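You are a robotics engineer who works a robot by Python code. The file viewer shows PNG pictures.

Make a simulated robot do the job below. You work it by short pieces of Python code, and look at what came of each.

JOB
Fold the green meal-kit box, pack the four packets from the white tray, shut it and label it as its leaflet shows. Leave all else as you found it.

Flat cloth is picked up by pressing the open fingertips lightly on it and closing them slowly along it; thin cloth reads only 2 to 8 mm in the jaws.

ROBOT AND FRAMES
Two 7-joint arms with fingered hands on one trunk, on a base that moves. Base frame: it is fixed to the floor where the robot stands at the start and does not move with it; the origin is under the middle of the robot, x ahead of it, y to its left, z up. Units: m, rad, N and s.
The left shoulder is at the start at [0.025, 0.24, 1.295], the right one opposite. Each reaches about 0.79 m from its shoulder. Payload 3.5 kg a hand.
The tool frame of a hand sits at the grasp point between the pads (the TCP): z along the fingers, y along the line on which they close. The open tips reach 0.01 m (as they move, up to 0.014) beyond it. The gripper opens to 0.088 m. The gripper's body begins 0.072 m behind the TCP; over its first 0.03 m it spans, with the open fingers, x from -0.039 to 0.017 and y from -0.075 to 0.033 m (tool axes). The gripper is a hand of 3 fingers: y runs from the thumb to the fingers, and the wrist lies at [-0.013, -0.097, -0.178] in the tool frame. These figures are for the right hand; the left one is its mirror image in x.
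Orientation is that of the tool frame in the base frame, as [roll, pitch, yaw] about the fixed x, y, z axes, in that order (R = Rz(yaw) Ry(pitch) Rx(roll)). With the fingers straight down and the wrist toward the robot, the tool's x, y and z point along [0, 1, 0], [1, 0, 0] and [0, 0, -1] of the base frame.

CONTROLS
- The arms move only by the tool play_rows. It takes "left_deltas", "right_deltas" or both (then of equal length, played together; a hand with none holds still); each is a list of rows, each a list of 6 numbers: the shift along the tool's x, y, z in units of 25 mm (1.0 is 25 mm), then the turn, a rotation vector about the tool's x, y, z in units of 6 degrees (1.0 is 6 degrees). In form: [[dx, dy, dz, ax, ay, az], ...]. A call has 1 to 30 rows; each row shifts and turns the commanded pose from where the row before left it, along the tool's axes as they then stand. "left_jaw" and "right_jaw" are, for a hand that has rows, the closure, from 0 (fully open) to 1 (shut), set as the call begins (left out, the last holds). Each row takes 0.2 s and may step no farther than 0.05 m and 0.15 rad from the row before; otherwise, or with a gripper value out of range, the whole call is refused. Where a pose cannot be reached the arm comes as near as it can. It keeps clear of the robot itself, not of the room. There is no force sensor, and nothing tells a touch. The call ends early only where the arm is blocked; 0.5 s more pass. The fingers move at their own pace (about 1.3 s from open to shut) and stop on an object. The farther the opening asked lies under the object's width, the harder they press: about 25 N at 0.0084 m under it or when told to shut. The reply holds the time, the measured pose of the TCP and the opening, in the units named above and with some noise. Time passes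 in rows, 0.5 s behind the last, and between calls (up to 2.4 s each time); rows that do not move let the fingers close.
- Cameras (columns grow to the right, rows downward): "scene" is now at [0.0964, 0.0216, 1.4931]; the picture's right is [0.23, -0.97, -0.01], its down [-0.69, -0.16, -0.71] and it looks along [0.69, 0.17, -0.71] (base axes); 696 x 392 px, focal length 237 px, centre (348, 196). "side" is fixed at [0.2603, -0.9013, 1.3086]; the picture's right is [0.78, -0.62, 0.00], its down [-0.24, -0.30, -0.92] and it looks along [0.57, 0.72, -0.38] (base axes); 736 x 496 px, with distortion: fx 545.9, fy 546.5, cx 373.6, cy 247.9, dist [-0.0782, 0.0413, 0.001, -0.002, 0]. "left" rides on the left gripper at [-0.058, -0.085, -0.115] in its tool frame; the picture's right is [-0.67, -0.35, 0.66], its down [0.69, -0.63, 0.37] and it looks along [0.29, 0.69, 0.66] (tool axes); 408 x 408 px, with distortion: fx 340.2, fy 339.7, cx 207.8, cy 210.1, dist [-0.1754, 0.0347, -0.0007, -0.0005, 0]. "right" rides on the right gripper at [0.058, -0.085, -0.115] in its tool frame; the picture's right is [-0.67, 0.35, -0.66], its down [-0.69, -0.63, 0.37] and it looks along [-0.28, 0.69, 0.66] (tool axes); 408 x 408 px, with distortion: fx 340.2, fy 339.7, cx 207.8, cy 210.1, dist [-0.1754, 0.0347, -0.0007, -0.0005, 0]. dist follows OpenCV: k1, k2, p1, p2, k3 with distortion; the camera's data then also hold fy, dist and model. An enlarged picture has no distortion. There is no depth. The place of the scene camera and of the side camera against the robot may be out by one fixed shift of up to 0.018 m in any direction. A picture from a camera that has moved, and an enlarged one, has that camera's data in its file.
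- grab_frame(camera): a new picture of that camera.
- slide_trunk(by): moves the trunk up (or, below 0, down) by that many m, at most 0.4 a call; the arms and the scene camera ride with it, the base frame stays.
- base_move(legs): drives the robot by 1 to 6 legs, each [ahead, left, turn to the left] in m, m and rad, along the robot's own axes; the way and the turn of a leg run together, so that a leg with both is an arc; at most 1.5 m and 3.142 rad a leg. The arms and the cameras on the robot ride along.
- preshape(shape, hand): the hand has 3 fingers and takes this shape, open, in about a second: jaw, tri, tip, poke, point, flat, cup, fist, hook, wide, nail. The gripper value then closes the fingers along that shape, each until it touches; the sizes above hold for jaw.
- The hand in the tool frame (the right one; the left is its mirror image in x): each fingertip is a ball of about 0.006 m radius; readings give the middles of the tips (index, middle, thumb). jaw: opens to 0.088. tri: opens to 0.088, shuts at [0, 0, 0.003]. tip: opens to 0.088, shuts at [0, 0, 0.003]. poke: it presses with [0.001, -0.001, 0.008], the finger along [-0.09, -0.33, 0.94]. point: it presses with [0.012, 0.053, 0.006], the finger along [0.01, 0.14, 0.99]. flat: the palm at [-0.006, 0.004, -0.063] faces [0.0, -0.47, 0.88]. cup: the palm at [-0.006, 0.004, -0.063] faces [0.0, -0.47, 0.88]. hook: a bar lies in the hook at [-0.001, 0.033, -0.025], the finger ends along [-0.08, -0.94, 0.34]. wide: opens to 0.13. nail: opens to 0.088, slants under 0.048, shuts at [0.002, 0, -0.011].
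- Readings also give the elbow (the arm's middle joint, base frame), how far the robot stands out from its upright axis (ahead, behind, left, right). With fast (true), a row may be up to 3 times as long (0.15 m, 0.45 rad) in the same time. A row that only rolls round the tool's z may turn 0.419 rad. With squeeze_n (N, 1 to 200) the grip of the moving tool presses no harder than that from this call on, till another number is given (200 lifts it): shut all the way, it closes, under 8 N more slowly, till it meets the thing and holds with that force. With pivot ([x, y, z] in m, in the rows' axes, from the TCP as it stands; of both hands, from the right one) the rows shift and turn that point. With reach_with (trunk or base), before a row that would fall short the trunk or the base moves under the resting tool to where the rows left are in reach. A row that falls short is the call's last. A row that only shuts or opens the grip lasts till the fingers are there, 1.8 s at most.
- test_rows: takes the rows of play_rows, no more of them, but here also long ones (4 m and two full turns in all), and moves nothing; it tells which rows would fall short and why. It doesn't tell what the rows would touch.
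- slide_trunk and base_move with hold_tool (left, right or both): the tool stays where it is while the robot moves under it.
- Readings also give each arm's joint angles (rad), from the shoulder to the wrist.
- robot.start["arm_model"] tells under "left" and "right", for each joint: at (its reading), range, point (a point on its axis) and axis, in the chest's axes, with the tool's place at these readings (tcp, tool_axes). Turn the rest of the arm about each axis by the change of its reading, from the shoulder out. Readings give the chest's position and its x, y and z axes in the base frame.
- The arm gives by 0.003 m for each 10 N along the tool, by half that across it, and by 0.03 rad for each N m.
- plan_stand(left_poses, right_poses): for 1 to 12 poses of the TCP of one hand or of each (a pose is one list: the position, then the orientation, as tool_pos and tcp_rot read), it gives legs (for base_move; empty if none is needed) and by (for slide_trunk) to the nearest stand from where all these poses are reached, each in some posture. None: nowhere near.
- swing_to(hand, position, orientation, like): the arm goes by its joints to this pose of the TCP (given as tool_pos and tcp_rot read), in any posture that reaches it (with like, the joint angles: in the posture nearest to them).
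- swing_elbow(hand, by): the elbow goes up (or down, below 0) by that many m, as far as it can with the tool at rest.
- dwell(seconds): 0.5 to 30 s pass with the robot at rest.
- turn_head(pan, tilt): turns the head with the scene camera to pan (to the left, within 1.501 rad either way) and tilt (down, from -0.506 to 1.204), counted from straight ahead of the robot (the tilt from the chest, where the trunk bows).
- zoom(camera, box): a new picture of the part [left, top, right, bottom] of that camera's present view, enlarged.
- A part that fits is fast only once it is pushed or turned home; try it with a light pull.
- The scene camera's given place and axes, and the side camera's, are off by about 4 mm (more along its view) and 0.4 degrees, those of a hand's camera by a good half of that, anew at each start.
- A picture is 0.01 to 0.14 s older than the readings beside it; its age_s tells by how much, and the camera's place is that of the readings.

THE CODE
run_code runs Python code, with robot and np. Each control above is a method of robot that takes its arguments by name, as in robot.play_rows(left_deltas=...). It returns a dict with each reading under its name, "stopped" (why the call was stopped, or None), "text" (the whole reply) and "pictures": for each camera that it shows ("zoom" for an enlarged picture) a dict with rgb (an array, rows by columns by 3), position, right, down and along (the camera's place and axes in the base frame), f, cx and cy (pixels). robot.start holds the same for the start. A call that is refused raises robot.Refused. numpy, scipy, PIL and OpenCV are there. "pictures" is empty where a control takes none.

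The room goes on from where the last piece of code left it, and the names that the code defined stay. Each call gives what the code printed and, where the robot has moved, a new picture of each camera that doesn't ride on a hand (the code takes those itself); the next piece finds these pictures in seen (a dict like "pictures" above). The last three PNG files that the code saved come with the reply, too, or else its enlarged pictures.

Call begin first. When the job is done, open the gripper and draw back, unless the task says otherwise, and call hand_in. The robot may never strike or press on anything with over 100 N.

Request:
begin()

```text
The code runs in /workdir/runs/start0.
t: 0.0
left_tool_pos: [0.3965, 0.0825, 1.0739]
left_tcp_rot: [-3.139, -0.001, 1.572]
left_width: 0.0878
left_shape: jaw
left_fingertips: [[-0.0047, 0.0488, 0.0025], [0.0092, 0.0501, 0.0027], [0.0007, -0.0507, 0.0007]]
left_joint angles: [0.41, -0.099, -0.363, 2.225, 0.874, -2.684, 1.463]
left_elbow: [0.1548, 0.1903, 1.0258]
right_tool_pos: [0.3802, -0.2248, 1.046]
right_tcp_rot: [-3.141, 0.0, 1.57]
right_width: 0.0874
right_shape: jaw
right_fingertips: [[0.0056, 0.0488, 0.0017], [-0.0085, 0.0497, 0.0032], [-0.0002, -0.0501, 0.0007]]
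right_joint angles: [0.208, -0.007, 0.054, 2.386, 0.949, -2.473, 0.958]
right_elbow: [0.1013, -0.237, 1.0016]
trunk travel left (down, up): [-0.368, 0.087]
robot x, y, heading: [-0.0006, -0.0013, -0.004]
stands out: [0.46, 0.23, 0.304, 0.298]
chest position: [-0.0218, -0.0005, 1.2928]
chest axes: [[0.9997, 0.0, -0.0229], [0.0, 1.0, 0.0004], [0.0229, -0.0004, 0.9997]]
head pan, tilt: [0.232, 0.764]
at 0 s; pictures: scene, side
```

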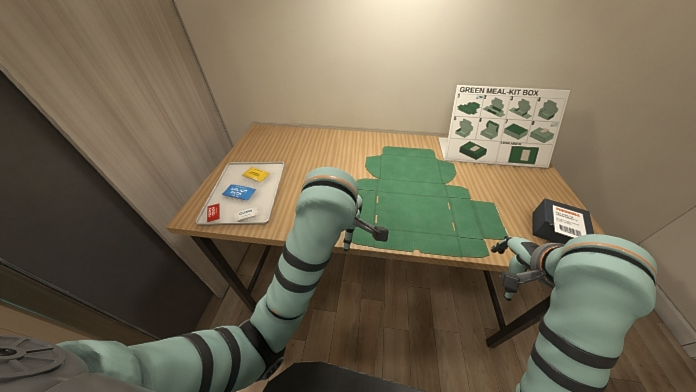

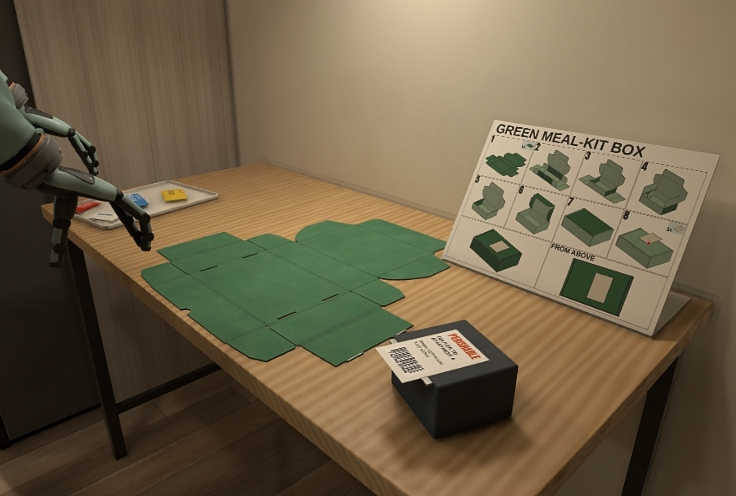

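```python
import numpy as np
from PIL import Image
def save(im,n):
    Image.fromarray(np.asarray(im).astype(np.uint8)).save(n)
r=robot.zoom(camera='side',box=[440,110,730,340])
print(r['text'])
print(r['pictures'].keys(), r['pictures']['zoom']['rgb'].shape)
save(r['pictures']['zoom']['rgb'],'a.png')
r=robot.zoom(camera='scene',box=[435,78,580,175])
save(r['pictures']['zoom']['rgb'],'b.png')
print(robot.start.keys())
print(robot.start['arm_model'])
```

```text
2.10 times; it has an f, cx and cy of its own
dict_keys(['zoom']) (499, 736, 3)
dict_keys(['stopped', 'text', 't', 'left_tool_pos', 'left_tcp_rot', 'left_width', 'left_shape', 'left_fingertips', 'left_joint angles', 'left_elbow', 'right_tool_pos', 'right_tcp_rot', 'right_width', 'right_shape', 'right_fingertips', 'right_joint angles', 'right_elbow', 'trunk travel left (down, up)', 'robot x, y, heading', 'stands out', 'chest position', 'chest axes', 'head pan, tilt', 'pictures', 'arm_model'])
{'left': {'at': [0.4105, -0.09879, -0.3632, 2.22495, 0.87389, -2.68432, 1.46293], 'range': [[-1.15192, 2.96706], [-0.40143, 2.56563], [-2.56563, 2.56563], [0.03491, 2.51327], [-2.86234, 2.86234], [-2.86234, 2.86234], [-3.00197, 3.00197]], 'point': [[0.0382, 0.1735, 0.0011], [0.0462, 0.2404, 0.0027], [0.0795, 0.2294, -0.0806], [0.1805, 0.1905, -0.2638], [0.2406, 0.153, -0.1992], [0.3206, 0.0964, -0.0313], [0.3547, 0.0963, -0.0745]], 'axis': [[0.0004, -0.9555, -0.2951], [0.9164, -0.1178, 0.3826], [-0.369, 0.1216, 0.9214], [-0.4706, -0.8794, -0.0724], [-0.4115, 0.2913, -0.8636], [-0.9856, -0.093, -0.1409], [-0.6197, 0.0006, 0.7848]], 'slides': [False, False, False, False, False, False, False], 'tcp': [0.4215, 0.0836, -0.2069], 'tool_axes': [[0.0003, 1.0, -0.0005], [0.9998, -0.0003, 0.0226], [0.0226, -0.0005, -0.9997]]}, 'right':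 {'at': [0.207, -0.00663, 0.0548, 2.38639, 0.94928, -2.47366, 0.95888], 'range': [[-1.15192, 2.96706], [-0.40143, 2.56563], [-2.56563, 2.56563], [0.03491, 2.51327], [-2.86234, 2.86234], [-2.86234, 2.86234], [-3.00197, 3.00197]], 'point': [[0.0382, -0.1725, 0.0012], [0.0423, -0.2398, 0.0017], [0.0601, -0.2387, -0.0869], [0.13, -0.2359, -0.2878], [0.2029, -0.236, -0.2254], [0.3056, -0.2369, -0.0604], [0.3397, -0.2369, -0.1035]], 'axis': [[-0.0004, -0.9552, 0.2959], [-0.9784, -0.0608, -0.1976], [0.1972, 0.0123, -0.9803], [0.0084, -0.9999, -0.0108], [0.5284, -0.0048, 0.849], [0.8662, -0.4975, 0.0472], [0.62, -0.0004, -0.7846]], 'slides': [False, False, False, False, False, False, False], 'tcp': [0.4065, -0.2243, -0.2359], 'tool_axes': [[0.0001, 1.0, -0.0004], [0.9997, -0.0001, 0.023], [0.023, -0.0004, -0.9997]]}}
at 0 s; pictures: a.png, b.png
```

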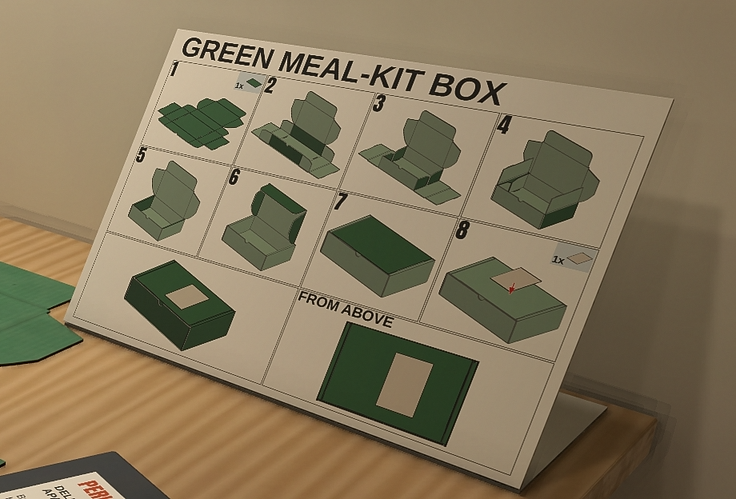

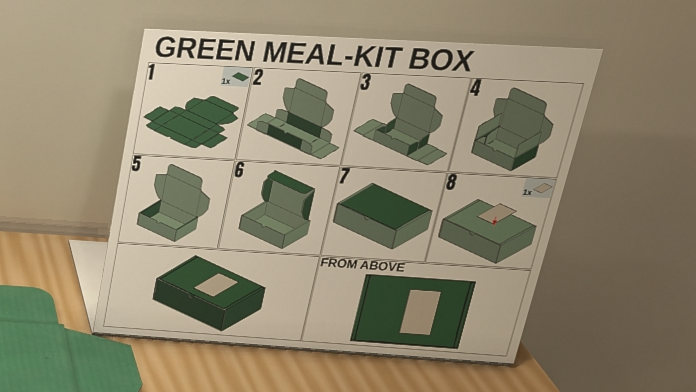

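```python
import cv2
ims=[]
for b in [[478,130,548,180],[520,135,600,200],[575,140,645,215],[625,150,705,225]]:
    r=robot.zoom(camera='side',box=b); ims.append(r['pictures']['zoom']['rgb'])
print([i.shape for i in ims], r['text'])
save(np.vstack([np.hstack(ims[:2]),np.hstack(ims[2:])]),'a.png')
ims=[]
for b in [[465,175,525,230],[505,180,570,245],[555,190,625,255],[605,205,695,280]]:
    r=robot.zoom(camera='side',box=b); ims.append(r['pictures']['zoom']['rgb'])
save(np.vstack([np.hstack(ims[:2]),np.hstack(ims[2:])]),'b.png')
ims=[]
for b in [[455,220,535,280],[545,240,650,325]]:
    r=robot.zoom(camera='side',box=b); ims.append(r['pictures']['zoom']['rgb'])
save(np.hstack(ims[:2]),'c.png')
```

```text
[(499, 736, 3), (499, 736, 3), (499, 736, 3), (499, 736, 3)] 6.44 times; it has an f, cx and cy of its own
at 0 s; pictures: a.png, b.png, c.png
```

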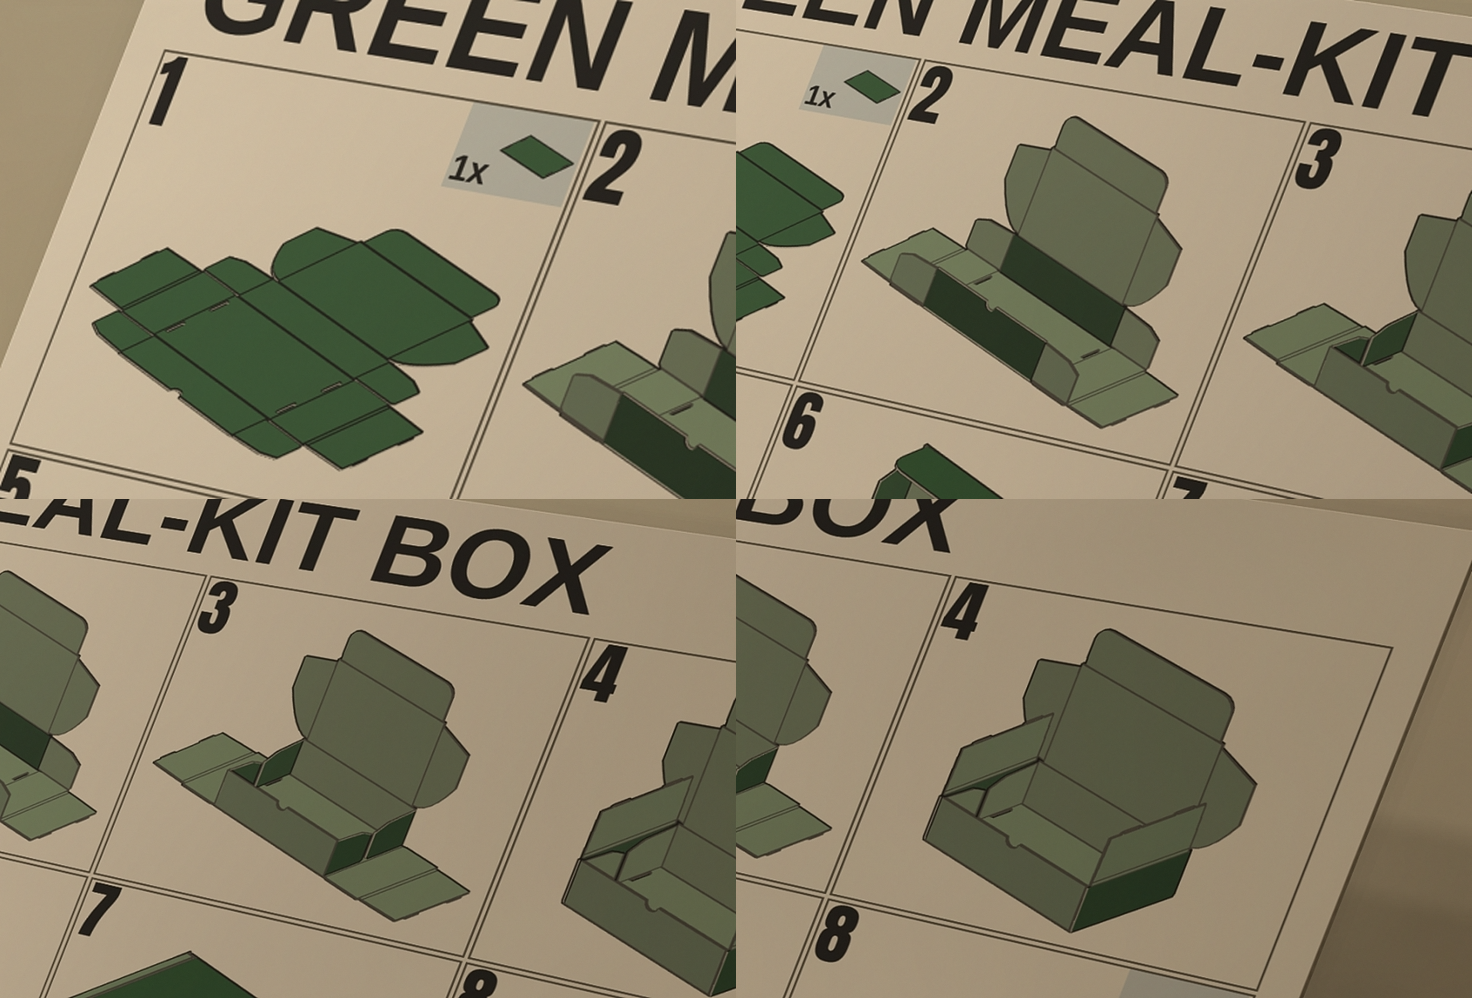

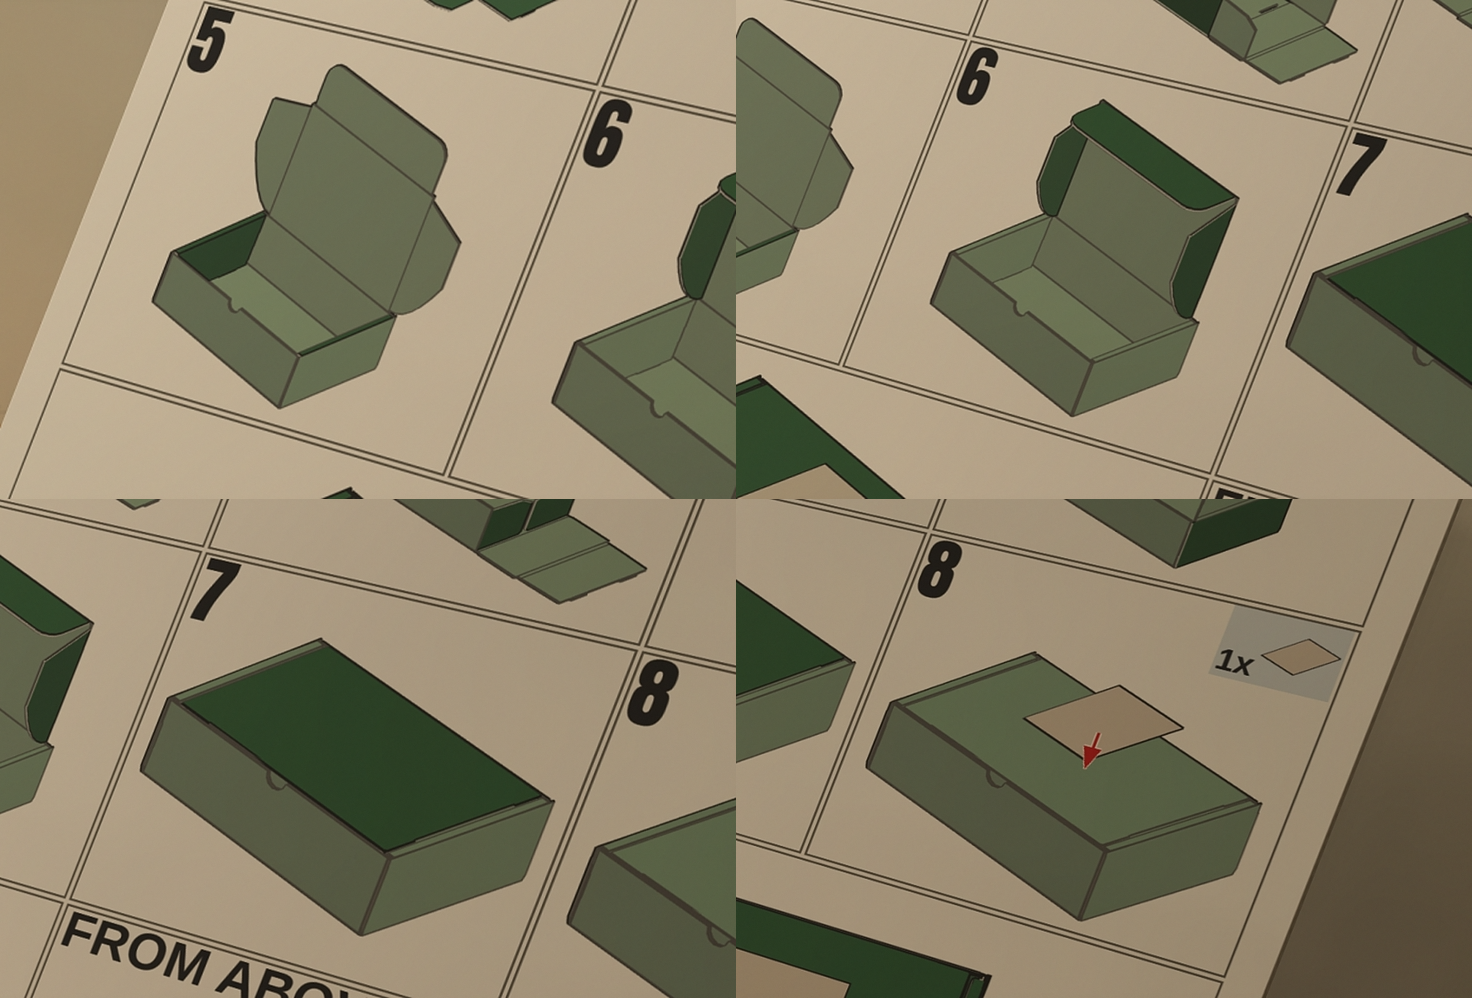

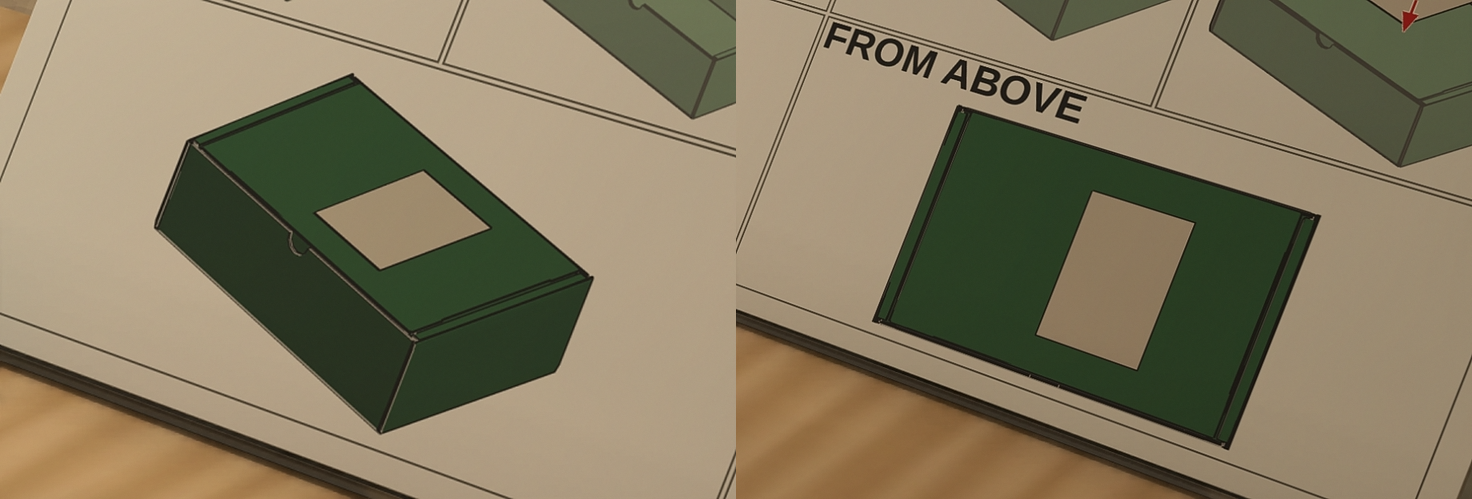

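```python
import json, time
P0=robot.start['pictures']
for k,v in P0.items():
    print(k,{a:b for a,b in v.items() if a!='rgb'})
r=robot.zoom(camera='side',box=[130,190,460,390]); zs=r['pictures']['zoom']; save(zs['rgb'],'a.png'); print({a:b for a,b in zs.items() if a!='rgb'})
r=robot.zoom(camera='scene',box=[325,135,525,270]); zc=r['pictures']['zoom']; save(zc['rgb'],'b.png'); print({a:b for a,b in zc.items() if a!='rgb'})
r=robot.zoom(camera='side',box=[360,300,540,450]); zd=r['pictures']['zoom']; save(zd['rgb'],'c.png')
```

```text
scene {'position': array([0.0964, 0.0216, 1.4931]), 'right': array([ 0.2303, -0.9731, -0.0057]), 'down': array([-0.6894, -0.159 , -0.7067]), 'along': array([ 0.6868,  0.1667, -0.7075]), 'f': 237.2, 'cx': 348.0, 'cy': 196.0, 'age_s': 0.113}
right {'position': array([ 0.2957, -0.1684,  1.1612]), 'right': array([ 0.3491, -0.6693,  0.656 ]), 'down': array([-0.6304, -0.6856, -0.364 ]), 'along': array([ 0.6933, -0.2865, -0.6612]), 'f': 340.2, 'cx': 207.8, 'cy': 210.1, 'fy': 339.7, 'dist': array([-0.1754,  0.0347, -0.0007, -0.0005,  0.    ]), 'model': 'radial', 'age_s': 0.113}
left {'position': array([0.3116, 0.0239, 1.1897]), 'right': array([-0.3489, -0.6694, -0.6559]), 'down': array([-0.6299,  0.6857, -0.3647]), 'along': array([ 0.6939,  0.2858, -0.661 ]), 'f': 340.2, 'cx': 207.8, 'cy': 210.1, 'fy': 339.7, 'dist': array([-0.1754,  0.0347, -0.0007, -0.0005,  0.    ]), 'model': 'radial', 'age_s': 0.128}
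side {'position': array([ 0.2603, -0.9013,  1.3086]), 'right': array([ 0.7833, -0.6217,  0.    ]), 'down': array([-0.2374, -0.2991, -0.9242]), 'along': array([ 0.5746,  0.7239, -0.3819]), 'f': 545.9, 'cx': 373.6, 'cy': 247.9, 'fy': 546.5, 'dist': array([-0.0782,  0.0413,  0.001 , -0.002 ,  0.    ]), 'model': 'radial', 'age_s': 0.108}
{'position': array([ 0.2603, -0.9013,  1.3086]), 'right': array([ 0.7833, -0.6217,  0.    ]), 'down': array([-0.2374, -0.2991, -0.9242]), 'along': array([ 0.5746,  0.7239, -0.3819]), 'f': 1201.7, 'cx': 544.2, 'cy': 155.5, 'age_s': 0.108}
{'position': array([0.0964, 0.0216, 1.4931]), 'right': array([ 0.2303, -0.9731, -0.0057]), 'down': array([-0.6894, -0.159 , -0.7067]), 'along': array([ 0.6868,  0.1667, -0.7075]), 'f': 688.9, 'cx': 124.4, 'cy': 177.1, 'age_s': 0.113}
at 0 s; pictures: a.png, b.png, c.png
```

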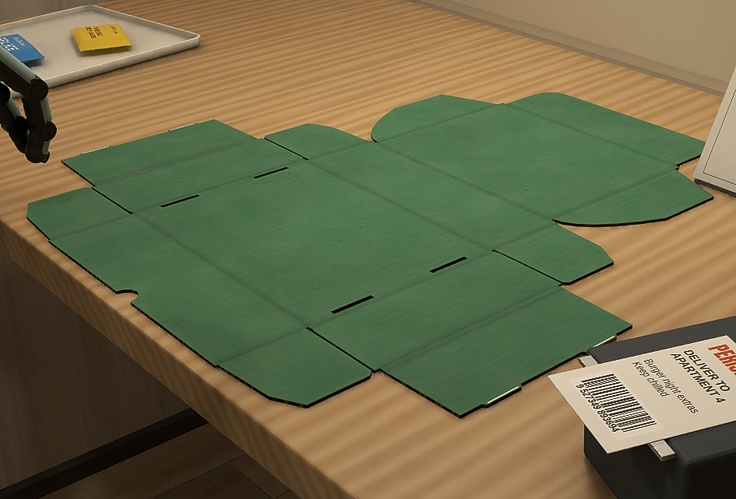

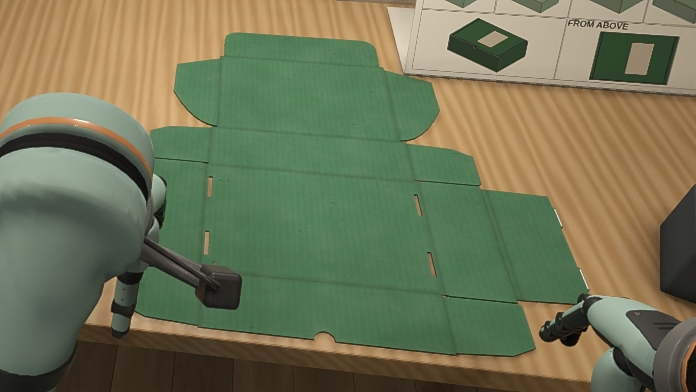

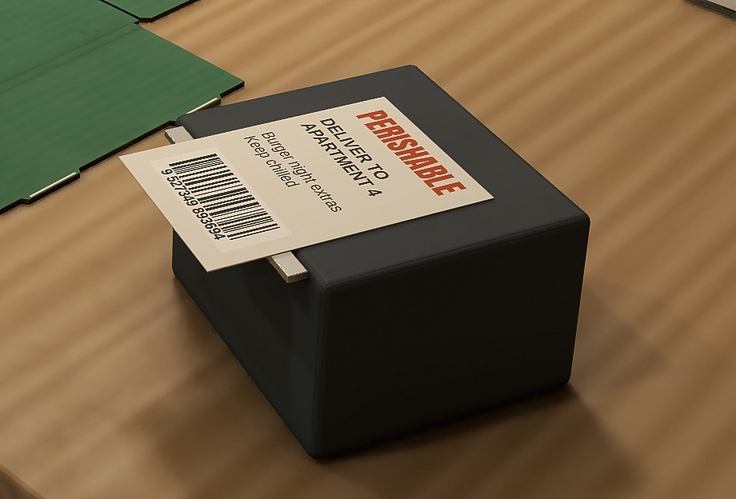

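```python
from scipy.spatial.transform import Rotation as Rot
np.set_printoptions(precision=4,suppress=True,linewidth=170)
def Kof(c):
    return np.array([[c['f'],0,c['cx']],[0,c.get('fy',c['f']),c['cy']],[0,0,1.]])
def ray(c,u,v):
    if 'dist' in c and c['dist'] is not None:
        p=cv2.undistortPointsIter(np.array([[[u,v]]],float),Kof(c),np.array(c['dist'],float),None,None,(cv2.TERM_CRITERIA_COUNT,50,0))[0,0]
    else:
        p=[(u-c['cx'])/c['f'],(v-c['cy'])/c.get('fy',c['f'])]
    d=p[0]*np.array(c['right'])+p[1]*np.array(c['down'])+np.array(c['along'])
    return np.array(c['position'],float),d/np.linalg.norm(d)
def onz(c,u,v,z):
    o,d=ray(c,u,v); return o+d*(z-o[2])/d[2]
def proj(c,P):
    P=np.atleast_2d(np.array(P,float))
    M=np.array([c['right'],c['down'],c['along']])
    q=(P-c['position'])@M.T
    x=q[:,0]/q[:,2];y=q[:,1]/q[:,2]
    if 'dist' in c and c['dist'] is not None:
        k1,k2,p1,p2,k3=c['dist']; r2=x*x+y*y; s=1+k1*r2+k2*r2*r2+k3*r2**3
        x,y=x*s+2*p1*x*y+p2*(r2+2*x*x), y*s+p1*(r2+2*y*y)+2*p2*x*y
    return np.c_[x*c['f']+c['cx'],y*c.get('fy',c['f'])+c['cy']]
def tri(*obs):
    A=np.zeros((3,3));b=np.zeros(3);L=[]
    for c,u,v in obs:
        o,d=ray(c,u,v);M=np.eye(3)-np.outer(d,d);A+=M;b+=M@o;L.append((o,M))
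    p=np.linalg.solve(A,b)
    return p,max(np.linalg.norm(M@(p-o)) for o,M in L)
pairs={'slotRf':((352,304),(432,265)),'slotRb':((448,265),(418,205)),'slotLf':((180,201),(206,242)),'slotLb':((271,172),(210,186)),
'notch':((135,292),(325,332)),'innerR back':((632,326),(549,197)),'earRf':((306,405),(516,356)),'earRb':((613,262),(481,185)),'lidflapR':((713,196),(432,82)),'lidflapL':((443,95),(176,64))}
for k,(a,b) in pairs.items():
    print(k,*tri((zs,*a),(zc,*b)))
```

```text
slotRf [ 0.6371 -0.2017  0.8701] 0.004228409062662432
slotRb [ 0.7293 -0.1922  0.8691] 0.00466326747613459
slotLf [0.6108 0.0506 0.8714] 0.0049658760307521215
slotLb [0.7022 0.0593 0.8716] 0.004507109642774367
notch [ 0.5183 -0.0871  0.8721] 0.005359362220157501
innerR back [ 0.7813 -0.3505  0.8676] 0.004503116836942293
earRf [ 0.5515 -0.283   0.8565] 0.00033387006305381846
earRb [ 0.8132 -0.2801  0.8644] 0.012413493265695089
lidflapR [ 0.991  -0.2274  0.8681] 0.004735422532765385
lidflapL [0.9532 0.1479 0.8673] 0.004263686013317427
at 0 s; pictures: none, as the robot has not moved
```

```python
from scipy.spatial.transform import Slerp
last=dict(robot.start)
def Rm(e): return Rot.from_euler('xyz',e).as_matrix()
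def Eul(R): return Rot.from_matrix(R).as_euler('xyz')
def Rx(a): return Rot.from_rotvec([np.radians(a),0,0]).as_matrix()
def Ry(a): return Rot.from_rotvec([0,np.radians(a),0]).as_matrix()
def Rz(a): return Rot.from_rotvec([0,0,np.radians(a)]).as_matrix()
RD=np.array([[0,1,0],[1,0,0],[0,0,-1.]]).T
def meas(h,r=None):
    r=r or last
    return np.array(r[h+'_tool_pos'],float),Rm(r[h+'_tcp_rot'])
cmd={h:meas(h) for h in('left','right')}
def upd(r):
    for k,v in r.items():
        if k not in('pictures',): last[k]=v
    return r
def resync(h=None):
    for k in ([h] if h else ['left','right']): cmd[k]=meas(k)
def rows_from(p,R,poses):
    rows=[]
    for q,S in poses:
        d=R.T@(q-p); w=Rot.from_matrix(R.T@S).as_rotvec()
        rows.append([float(x) for x in np.r_[d/0.025,w/np.radians(6)]]); p,R=q,S
    return rows
def interp(a,b,n):
    w=Rot.from_matrix(a[1].T@b[1]).as_rotvec()
    return [(a[0]+(b[0]-a[0])*i/n,a[1]@Rot.from_rotvec(w*i/n).as_matrix()) for i in range(1,n+1)]
def nsteps(a,b,step,ast):
    return max(1,int(np.ceil(np.linalg.norm(b[0]-a[0])/step-1e-9)),int(np.ceil(Rot.from_matrix(a[1].T@b[1]).magnitude()/ast-1e-9)))
def status(hs=('left','right')):
    for h in hs:
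        p,R=meas(h); c=cmd[h]
        print(h,'p',p,'err mm',np.round((p-c[0])*1000,1),'rot err deg',np.round(np.degrees(Rot.from_matrix(R@c[1].T).as_rotvec()),1),'w',last[h+'_width'],'q',last[h+'_joint angles'])
def play(L=None,R=None,lj=None,rj=None,quiet=False,**kw):
    n=max(len(L or []),len(R or []))
    if L: L=list(L)+[L[-1]]*(n-len(L))
    if R: R=list(R)+[R[-1]]*(n-len(R))
    for s in range(0,n,30):
        a=dict(kw)
        if L:
            a['left_deltas']=rows_from(*cmd['left'],L[s:s+30])
            if lj is not None:a['left_jaw']=lj
        if R:
            a['right_deltas']=rows_from(*cmd['right'],R[s:s+30])
            if rj is not None:a['right_jaw']=rj
        r=upd(robot.play_rows(**a))
        if L: cmd['left']=L[s:s+30][-1]
        if R: cmd['right']=R[s:s+30][-1]
        if r['stopped']:
            print('STOPPED',r['stopped']); print(r['text']); status(); raise RuntimeError('stopped')
    if not quiet: status([h for h,x in(('left',L),('right',R)) if x])
    return r
def path(h,wps,step=0.03,ast=0.12,start=None):
    a=start or cmd[h]; out=[]
    for w in wps:
        w=(np.array(w[0],float) if w[0] is not None else a[0],w[1] if w[1] is not None else a[1])
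        out+=interp(a,w,nsteps(a,w,step,ast)); a=w
    return out
def go(h,p=None,R=None,jaw=None,step=0.03,ast=0.12,**kw):
    P=path(h,[(p,R)],step,ast)
    return play(L=P,lj=jaw,**kw) if h=='left' else play(R=P,rj=jaw,**kw)
def test(h,poses):
    rows=rows_from(*cmd[h],poses)
    r=robot.test_rows(**{h+'_deltas':rows}); return r['text']
def grab(c): return robot.grab_frame(camera=c)['pictures'][c]
def zoom(c,b): return robot.zoom(camera=c,box=[int(x) for x in b])['pictures']['zoom']
a=grab('left');b=grab('right')
save(np.hstack([a['rgb'],b['rgb']]),'a.png')
print(test('right',[(np.array([0.55,-0.2,1.05]),RD),(np.array([0.65,-0.2,0.88]),RD)]))
print(test('right',[(np.array([0.55,-0.2,1.05]),RD),(np.array([0.5,-0.2,0.88]),RD)]))
```

```text
every row is in reach
right fingertips at the last pose, as now bent (base frame): [[0.698, -0.195, 0.88], [0.699, -0.209, 0.879], [0.599, -0.2, 0.881]]
every row is in reach
right fingertips at the last pose, as now bent (base frame): [[0.548, -0.195, 0.88], [0.549, -0.209, 0.879], [0.449, -0.2, 0.881]]
at 0 s; pictures: scene, side, a.png
```

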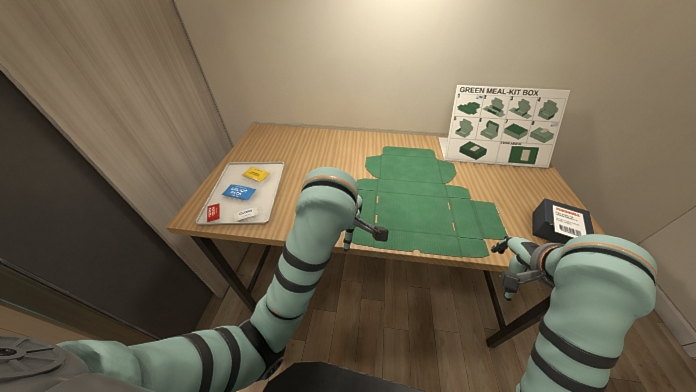

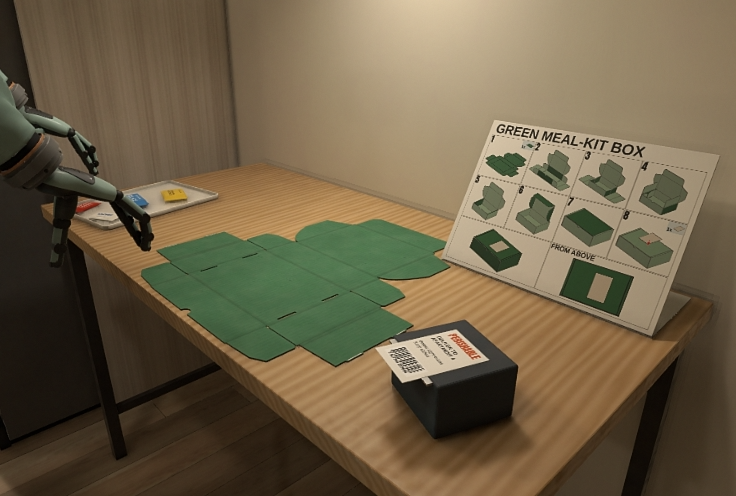

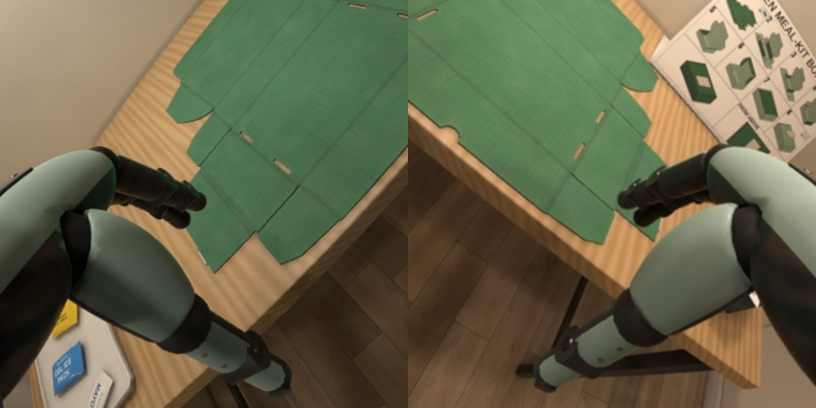

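```python
hl0=a;hr0=b
play(L=path('left',[([0.40,0.25,1.08],RD)]),R=path('right',[([0.38,-0.32,1.08],RD)]))
r=upd(robot.turn_head(pan=0,tilt=1.2)); save(r['pictures']['scene']['rgb'] if r['pictures'] else grab('scene')['rgb'],'a.png')
r=upd(robot.turn_head(pan=-0.1,tilt=0.8))
print(r['text'])
z1=zoom('scene',[230,110,470,260]); save(z1['rgb'],'b.png')
```

```text
left p [0.4004 0.2507 1.0793] err mm [ 0.4  0.7 -0.7] rot err deg [0.1 0.1 0.1] w 0.0878 q [0.325, 0.361, 0.024, 2.339, 1.356, -2.56, 1.346]
right p [ 0.3792 -0.3199  1.0824] err mm [-0.8  0.1  2.4] rot err deg [ 0.  0. -0.] w 0.0875 q [0.206, 0.503, 0.232, 2.358, 1.485, -2.436, 1.187]
t: 4.9
left_tool_pos: [0.4005, 0.2504, 1.0793]
left_tcp_rot: [-3.139, -0.001, 1.572]
left_width: 0.0878
left_shape: jaw
left_fingertips: [[-0.0047, 0.0488, 0.0025], [0.0092, 0.0501, 0.0027], [0.0007, -0.0507, 0.0007]]
left_joint angles: [0.325, 0.361, 0.024, 2.339, 1.356, -2.56, 1.346]
left_elbow: [0.1385, 0.341, 1.0349]
right_tool_pos: [0.3793, -0.3202, 1.0824]
right_tcp_rot: [-3.141, 0.0, 1.57]
right_width: 0.0875
right_shape: jaw
right_fingertips: [[0.0056, 0.0488, 0.0017], [-0.0085, 0.0497, 0.0032], [-0.0002, -0.0501, 0.0007]]
right_joint angles: [0.206, 0.503, 0.234, 2.358, 1.485, -2.436, 1.189]
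right_elbow: [0.1036, -0.3874, 1.0417]
trunk travel left (down, up): [-0.368, 0.087]
robot x, y, heading: [-0.0006, -0.0013, -0.004]
stands out: [0.464, 0.23, 0.402, 0.457]
chest position: [-0.0218, -0.0003, 1.2931]
chest axes: [[0.9997, 0.0, -0.0228], [0.0, 1.0, 0.0003], [0.0228, -0.0003, 0.9997]]
head pan, tilt: [-0.098, 0.798]
at 5 s; pictures: scene, side, a.png, b.png
```

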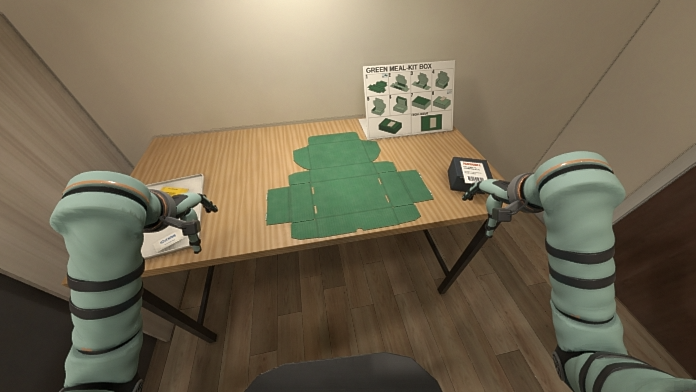

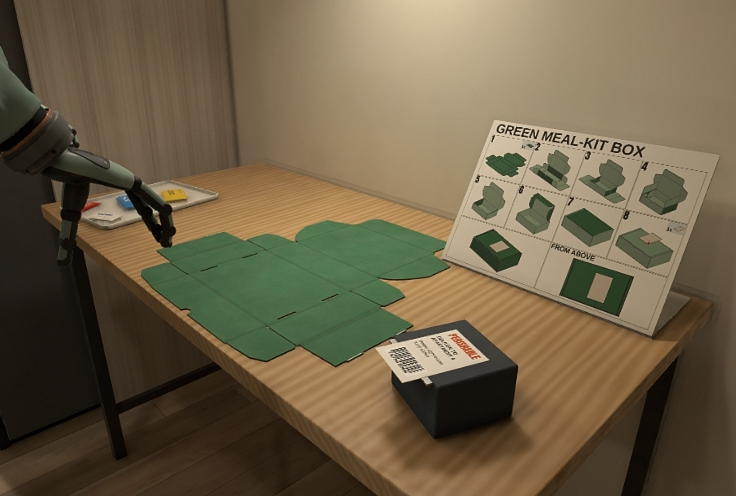

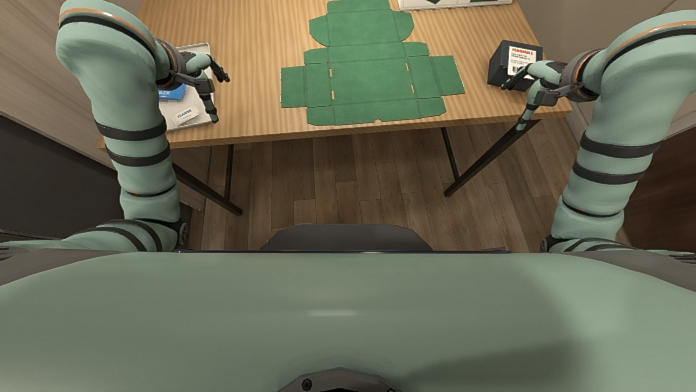

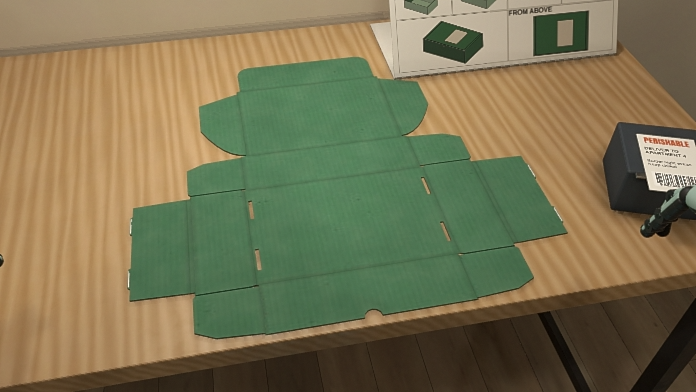

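```python
def ortho(c,z,x0,x1,y0,y1,res=0.001,T=None):
    # rows: x from x1 (top) to x0; cols: y from y1 (left) to y0
    xs=np.arange(x1,x0,-res);ys=np.arange(y1,y0,-res)
    X,Y=np.meshgrid(xs,ys,indexing='ij')
    P=np.c_[X.ravel(),Y.ravel(),np.full(X.size,z)]
    if T is not None: P=P@T[1].T+T[0]
    uv=proj(c,P).reshape(X.shape+(2,)).astype(np.float32)
    q=(P-c['position'])@np.array([c['right'],c['down'],c['along']]).T
    bad=((q[:,2]<0.01)|(np.hypot(q[:,0],q[:,1])>1.7*q[:,2])).reshape(X.shape); uv[bad]=-100
    return cv2.remap(np.ascontiguousarray(c['rgb']).astype(np.uint8),uv[...,0],uv[...,1],cv2.INTER_CUBIC)
def grid(im,x0,x1,y0,y1,res,g=0.05):
    im=im.copy()
    for x in np.arange(np.ceil(x0/g)*g,x1,g):
        r=int(round((x1-x)/res)); cv2.line(im,(0,r),(12,r),(255,255,0),1); cv2.putText(im,'%.2f'%x,(14,r+4),0,0.4,(255,255,0),1)
        for y in np.arange(np.ceil(y0/g)*g,y1,g):
            c=int(round((y1-y)/res)); cv2.drawMarker(im,(c,r),(255,255,0),cv2.MARKER_CROSS,5,1)
    for y in np.arange(np.ceil(y0/g)*g,y1,g):
        c=int(round((y1-y)/res)); cv2.putText(im,'%.2f'%y,(c-15,12),0,0.4,(255,255,0),1)
    return im
B=(0.42,1.15,-0.45,0.3)
save(grid(ortho(z1,0.87,*B,0.00075),*B,0.00075),'a.png')
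save(np.hstack([cv2.resize(hl0['rgb'],None,fx=2,fy=2,interpolation=cv2.INTER_CUBIC),cv2.resize(hr0['rgb'],None,fx=2,fy=2,interpolation=cv2.INTER_CUBIC)]),'b.png')
```

```text
at 5 s; pictures: a.png, b.png
```

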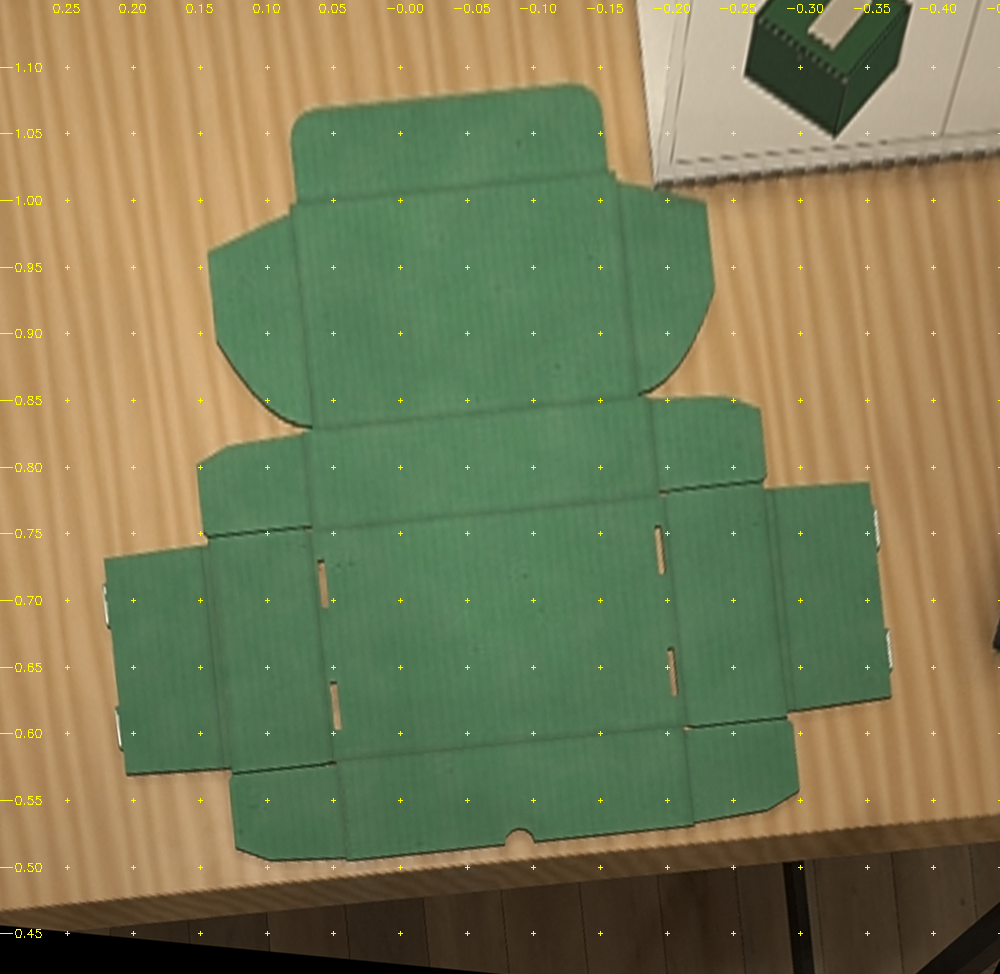

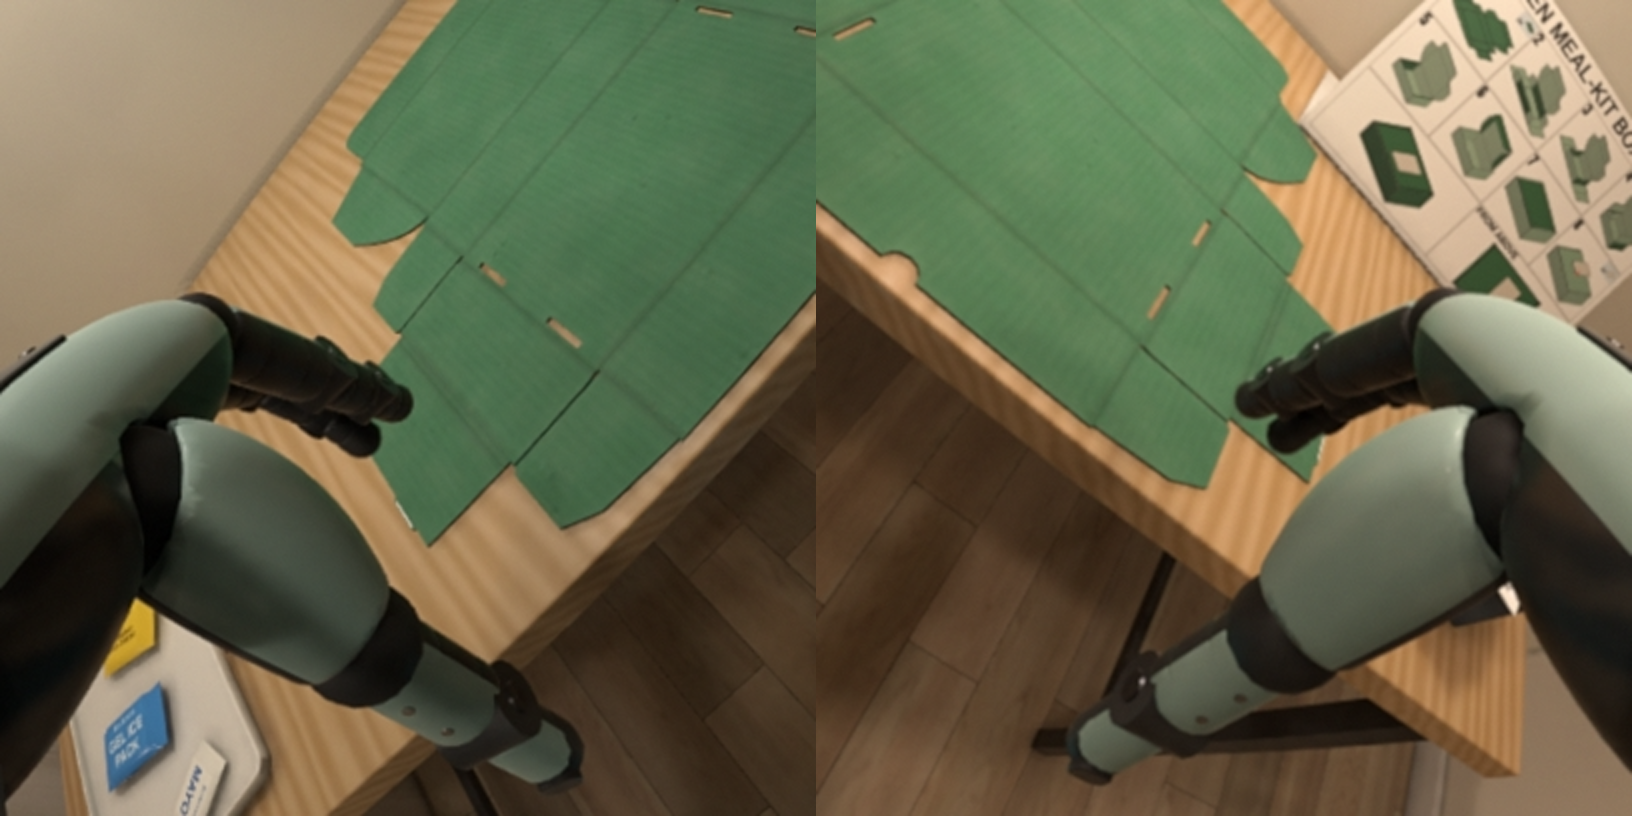

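```python
print(tri((hl0,493/2,275/2),(zs,271,172)), tri((hl0,714/2,12/2),(hr0,(1202-816)/2,233/2)), tri((hl0,564/2,333/2),(hr0,(855-816)/2,28/2)))
r=upd(robot.base_move(legs=[[0.11,-0.125,0.1035]])); print(r['text']); resync()
r=upd(robot.turn_head(pan=0,tilt=0.95))
```

```text
(array([0.6959, 0.0535, 0.8705]), np.float64(0.0006817465162124068)) (array([ 0.738 , -0.2024,  0.8566]), np.float64(0.0001363974922119349)) (array([0.6209, 0.0456, 0.8546]), np.float64(0.0004003417700698042))
t: 6.9
left_tool_pos: [0.4921, 0.1747, 1.0793]
left_tcp_rot: [-3.137, -0.002, 1.675]
left_width: 0.0878
left_shape: jaw
left_fingertips: [[-0.0047, 0.0488, 0.0025], [0.0092, 0.0501, 0.0027], [0.0007, -0.0507, 0.0007]]
left_joint angles: [0.325, 0.361, 0.023, 2.34, 1.356, -2.562, 1.347]
left_elbow: [0.221, 0.2374, 1.0339]
right_tool_pos: [0.5299, -0.3958, 1.082]
right_tcp_rot: [-3.138, -0.004, 1.677]
right_width: 0.0875
right_shape: jaw
right_fingertips: [[0.0056, 0.0488, 0.0017], [-0.0085, 0.0497, 0.0032], [-0.0002, -0.0501, 0.0007]]
right_joint angles: [0.206, 0.503, 0.234, 2.36, 1.487, -2.436, 1.189]
right_elbow: [0.2618, -0.4908, 1.0428]
trunk travel left (down, up): [-0.368, 0.087]
robot x, y, heading: [0.1157, -0.1136, 0.105]
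stands out: [0.465, 0.253, 0.401, 0.457]
chest position: [0.0973, -0.1188, 1.2929]
chest axes: [[0.9941, 0.1054, -0.0237], [-0.1054, 0.9944, 0.001], [0.0236, 0.0015, 0.9997]]
head pan, tilt: [-0.098, 0.798]
at 8 s; pictures: scene, side
```

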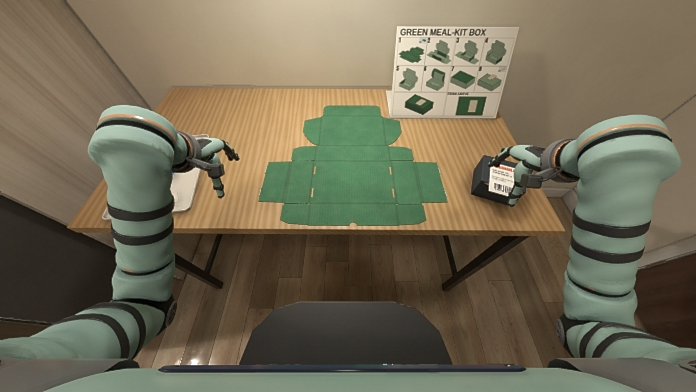

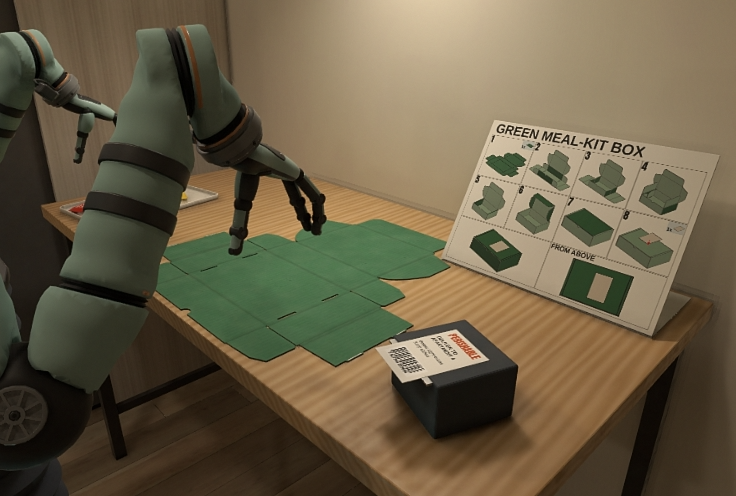

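```python
WO=np.array([0.679,-0.072,0.]); WR=Rz(5.7)
def toW(p): return WR.T@(np.array(p,float)-WO)
def toB(p): return WR@np.array(p,float)+WO
def meas(h,r=None):
    r=r or last
    return toW(r[h+'_tool_pos']),WR.T@Rm(r[h+'_tcp_rot'])
SH={'scene':np.zeros(3),'side':np.zeros(3),'left':np.zeros(3),'right':np.zeros(3)}
SR={k:np.eye(3) for k in SH}
def camW(c,name):
    d=dict(c); d['name']=name
    M=np.array([WR.T@c[k] for k in('right','down','along')])
    U,_,Vt=np.linalg.svd(M); M=U@Vt
    d['raw']=(toW(c['position']),M)
    return fixcam(d)
CAL={k:np.zeros(6) for k in SH}; GS=np.zeros(3)
def fixcam(d,cal=None,gs=None):
    cal=CAL[d['name']] if cal is None else cal; gs=GS if gs is None else gs
    p,M=d['raw']; d=dict(d)
    d['position']=p+M.T@cal[:3]+(gs if d['name'] in('scene','side') else 0)
    M2=Rot.from_rotvec(cal[3:]).as_matrix()@M
    d['right'],d['down'],d['along']=M2
    return d
def grab(c): return camW(robot.grab_frame(camera=c)['pictures'][c],c)
def zoom(c,b): return camW(robot.zoom(camera=c,box=[int(x) for x in b])['pictures']['zoom'],c)
def zoomat(c,P,half=40,base=None):
    base=base or grab(c); u,v=proj(base,P)[0]; H,Wd=base['rgb'].shape[:2]
    hx=half*Wd/H
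    u=np.clip(u,hx,Wd-hx); v=np.clip(v,half,H-half)
    return zoom(c,[u-hx,v-half,u+hx,v+half])
def up(im,f=2): return cv2.resize(np.asarray(im).astype(np.uint8),None,fx=f,fy=f,interpolation=cv2.INTER_CUBIC)
def tile(ims,n=2):
    ims=[i['rgb'] if isinstance(i,dict) else i for i in ims]
    h=max(i.shape[0] for i in ims);w=max(i.shape[1] for i in ims)
    m=(len(ims)+n-1)//n; o=np.zeros((m*h,n*w,3),np.uint8)
    for k,i in enumerate(ims): o[k//n*h:k//n*h+i.shape[0],k%n*w:k%n*w+i.shape[1]]=i
    return o
r=upd(robot.base_move(legs=[[0.07,0,-0.005]])); resync(); print(r['robot x, y, heading'],r['stands out']); status()
play(L=path('left',[([-0.12,0.2,1.0],RD)]),R=path('right',[([-0.12,-0.2,1.0],RD)]))
views=[grab('left'),grab('right')]
save(tile([up(v['rgb']) for v in views]),'a.png')
```

```text
[0.1923, -0.1115, 0.098] [0.468, 0.25, 0.402, 0.457]
left p [-0.0886  0.2631  1.0774] err mm [0. 0. 0.] rot err deg [0. 0. 0.] w 0.0878 q [0.325, 0.361, 0.024, 2.34, 1.358, -2.562, 1.347]
right p [-0.1106 -0.3077  1.0813] err mm [0. 0. 0.] rot err deg [0. 0. 0.] w 0.0875 q [0.206, 0.503, 0.234, 2.36, 1.487, -2.436, 1.19]
left p [-0.1239  0.2027  1.0037] err mm [-3.9  2.7  3.7] rot err deg [ 0.1  0.1 -0. ] w 0.0878 q [0.127, 0.321, -0.283, 2.351, 0.857, -2.171, 1.215]
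right p [-0.1224 -0.1993  1.0022] err mm [-2.4  0.7  2.2] rot err deg [ 0.  0. -0.] w 0.0875 q [0.087, 0.291, -0.18, 2.354, 0.867, -2.143, 1.094]
at 12 s; pictures: scene, side, a.png
```

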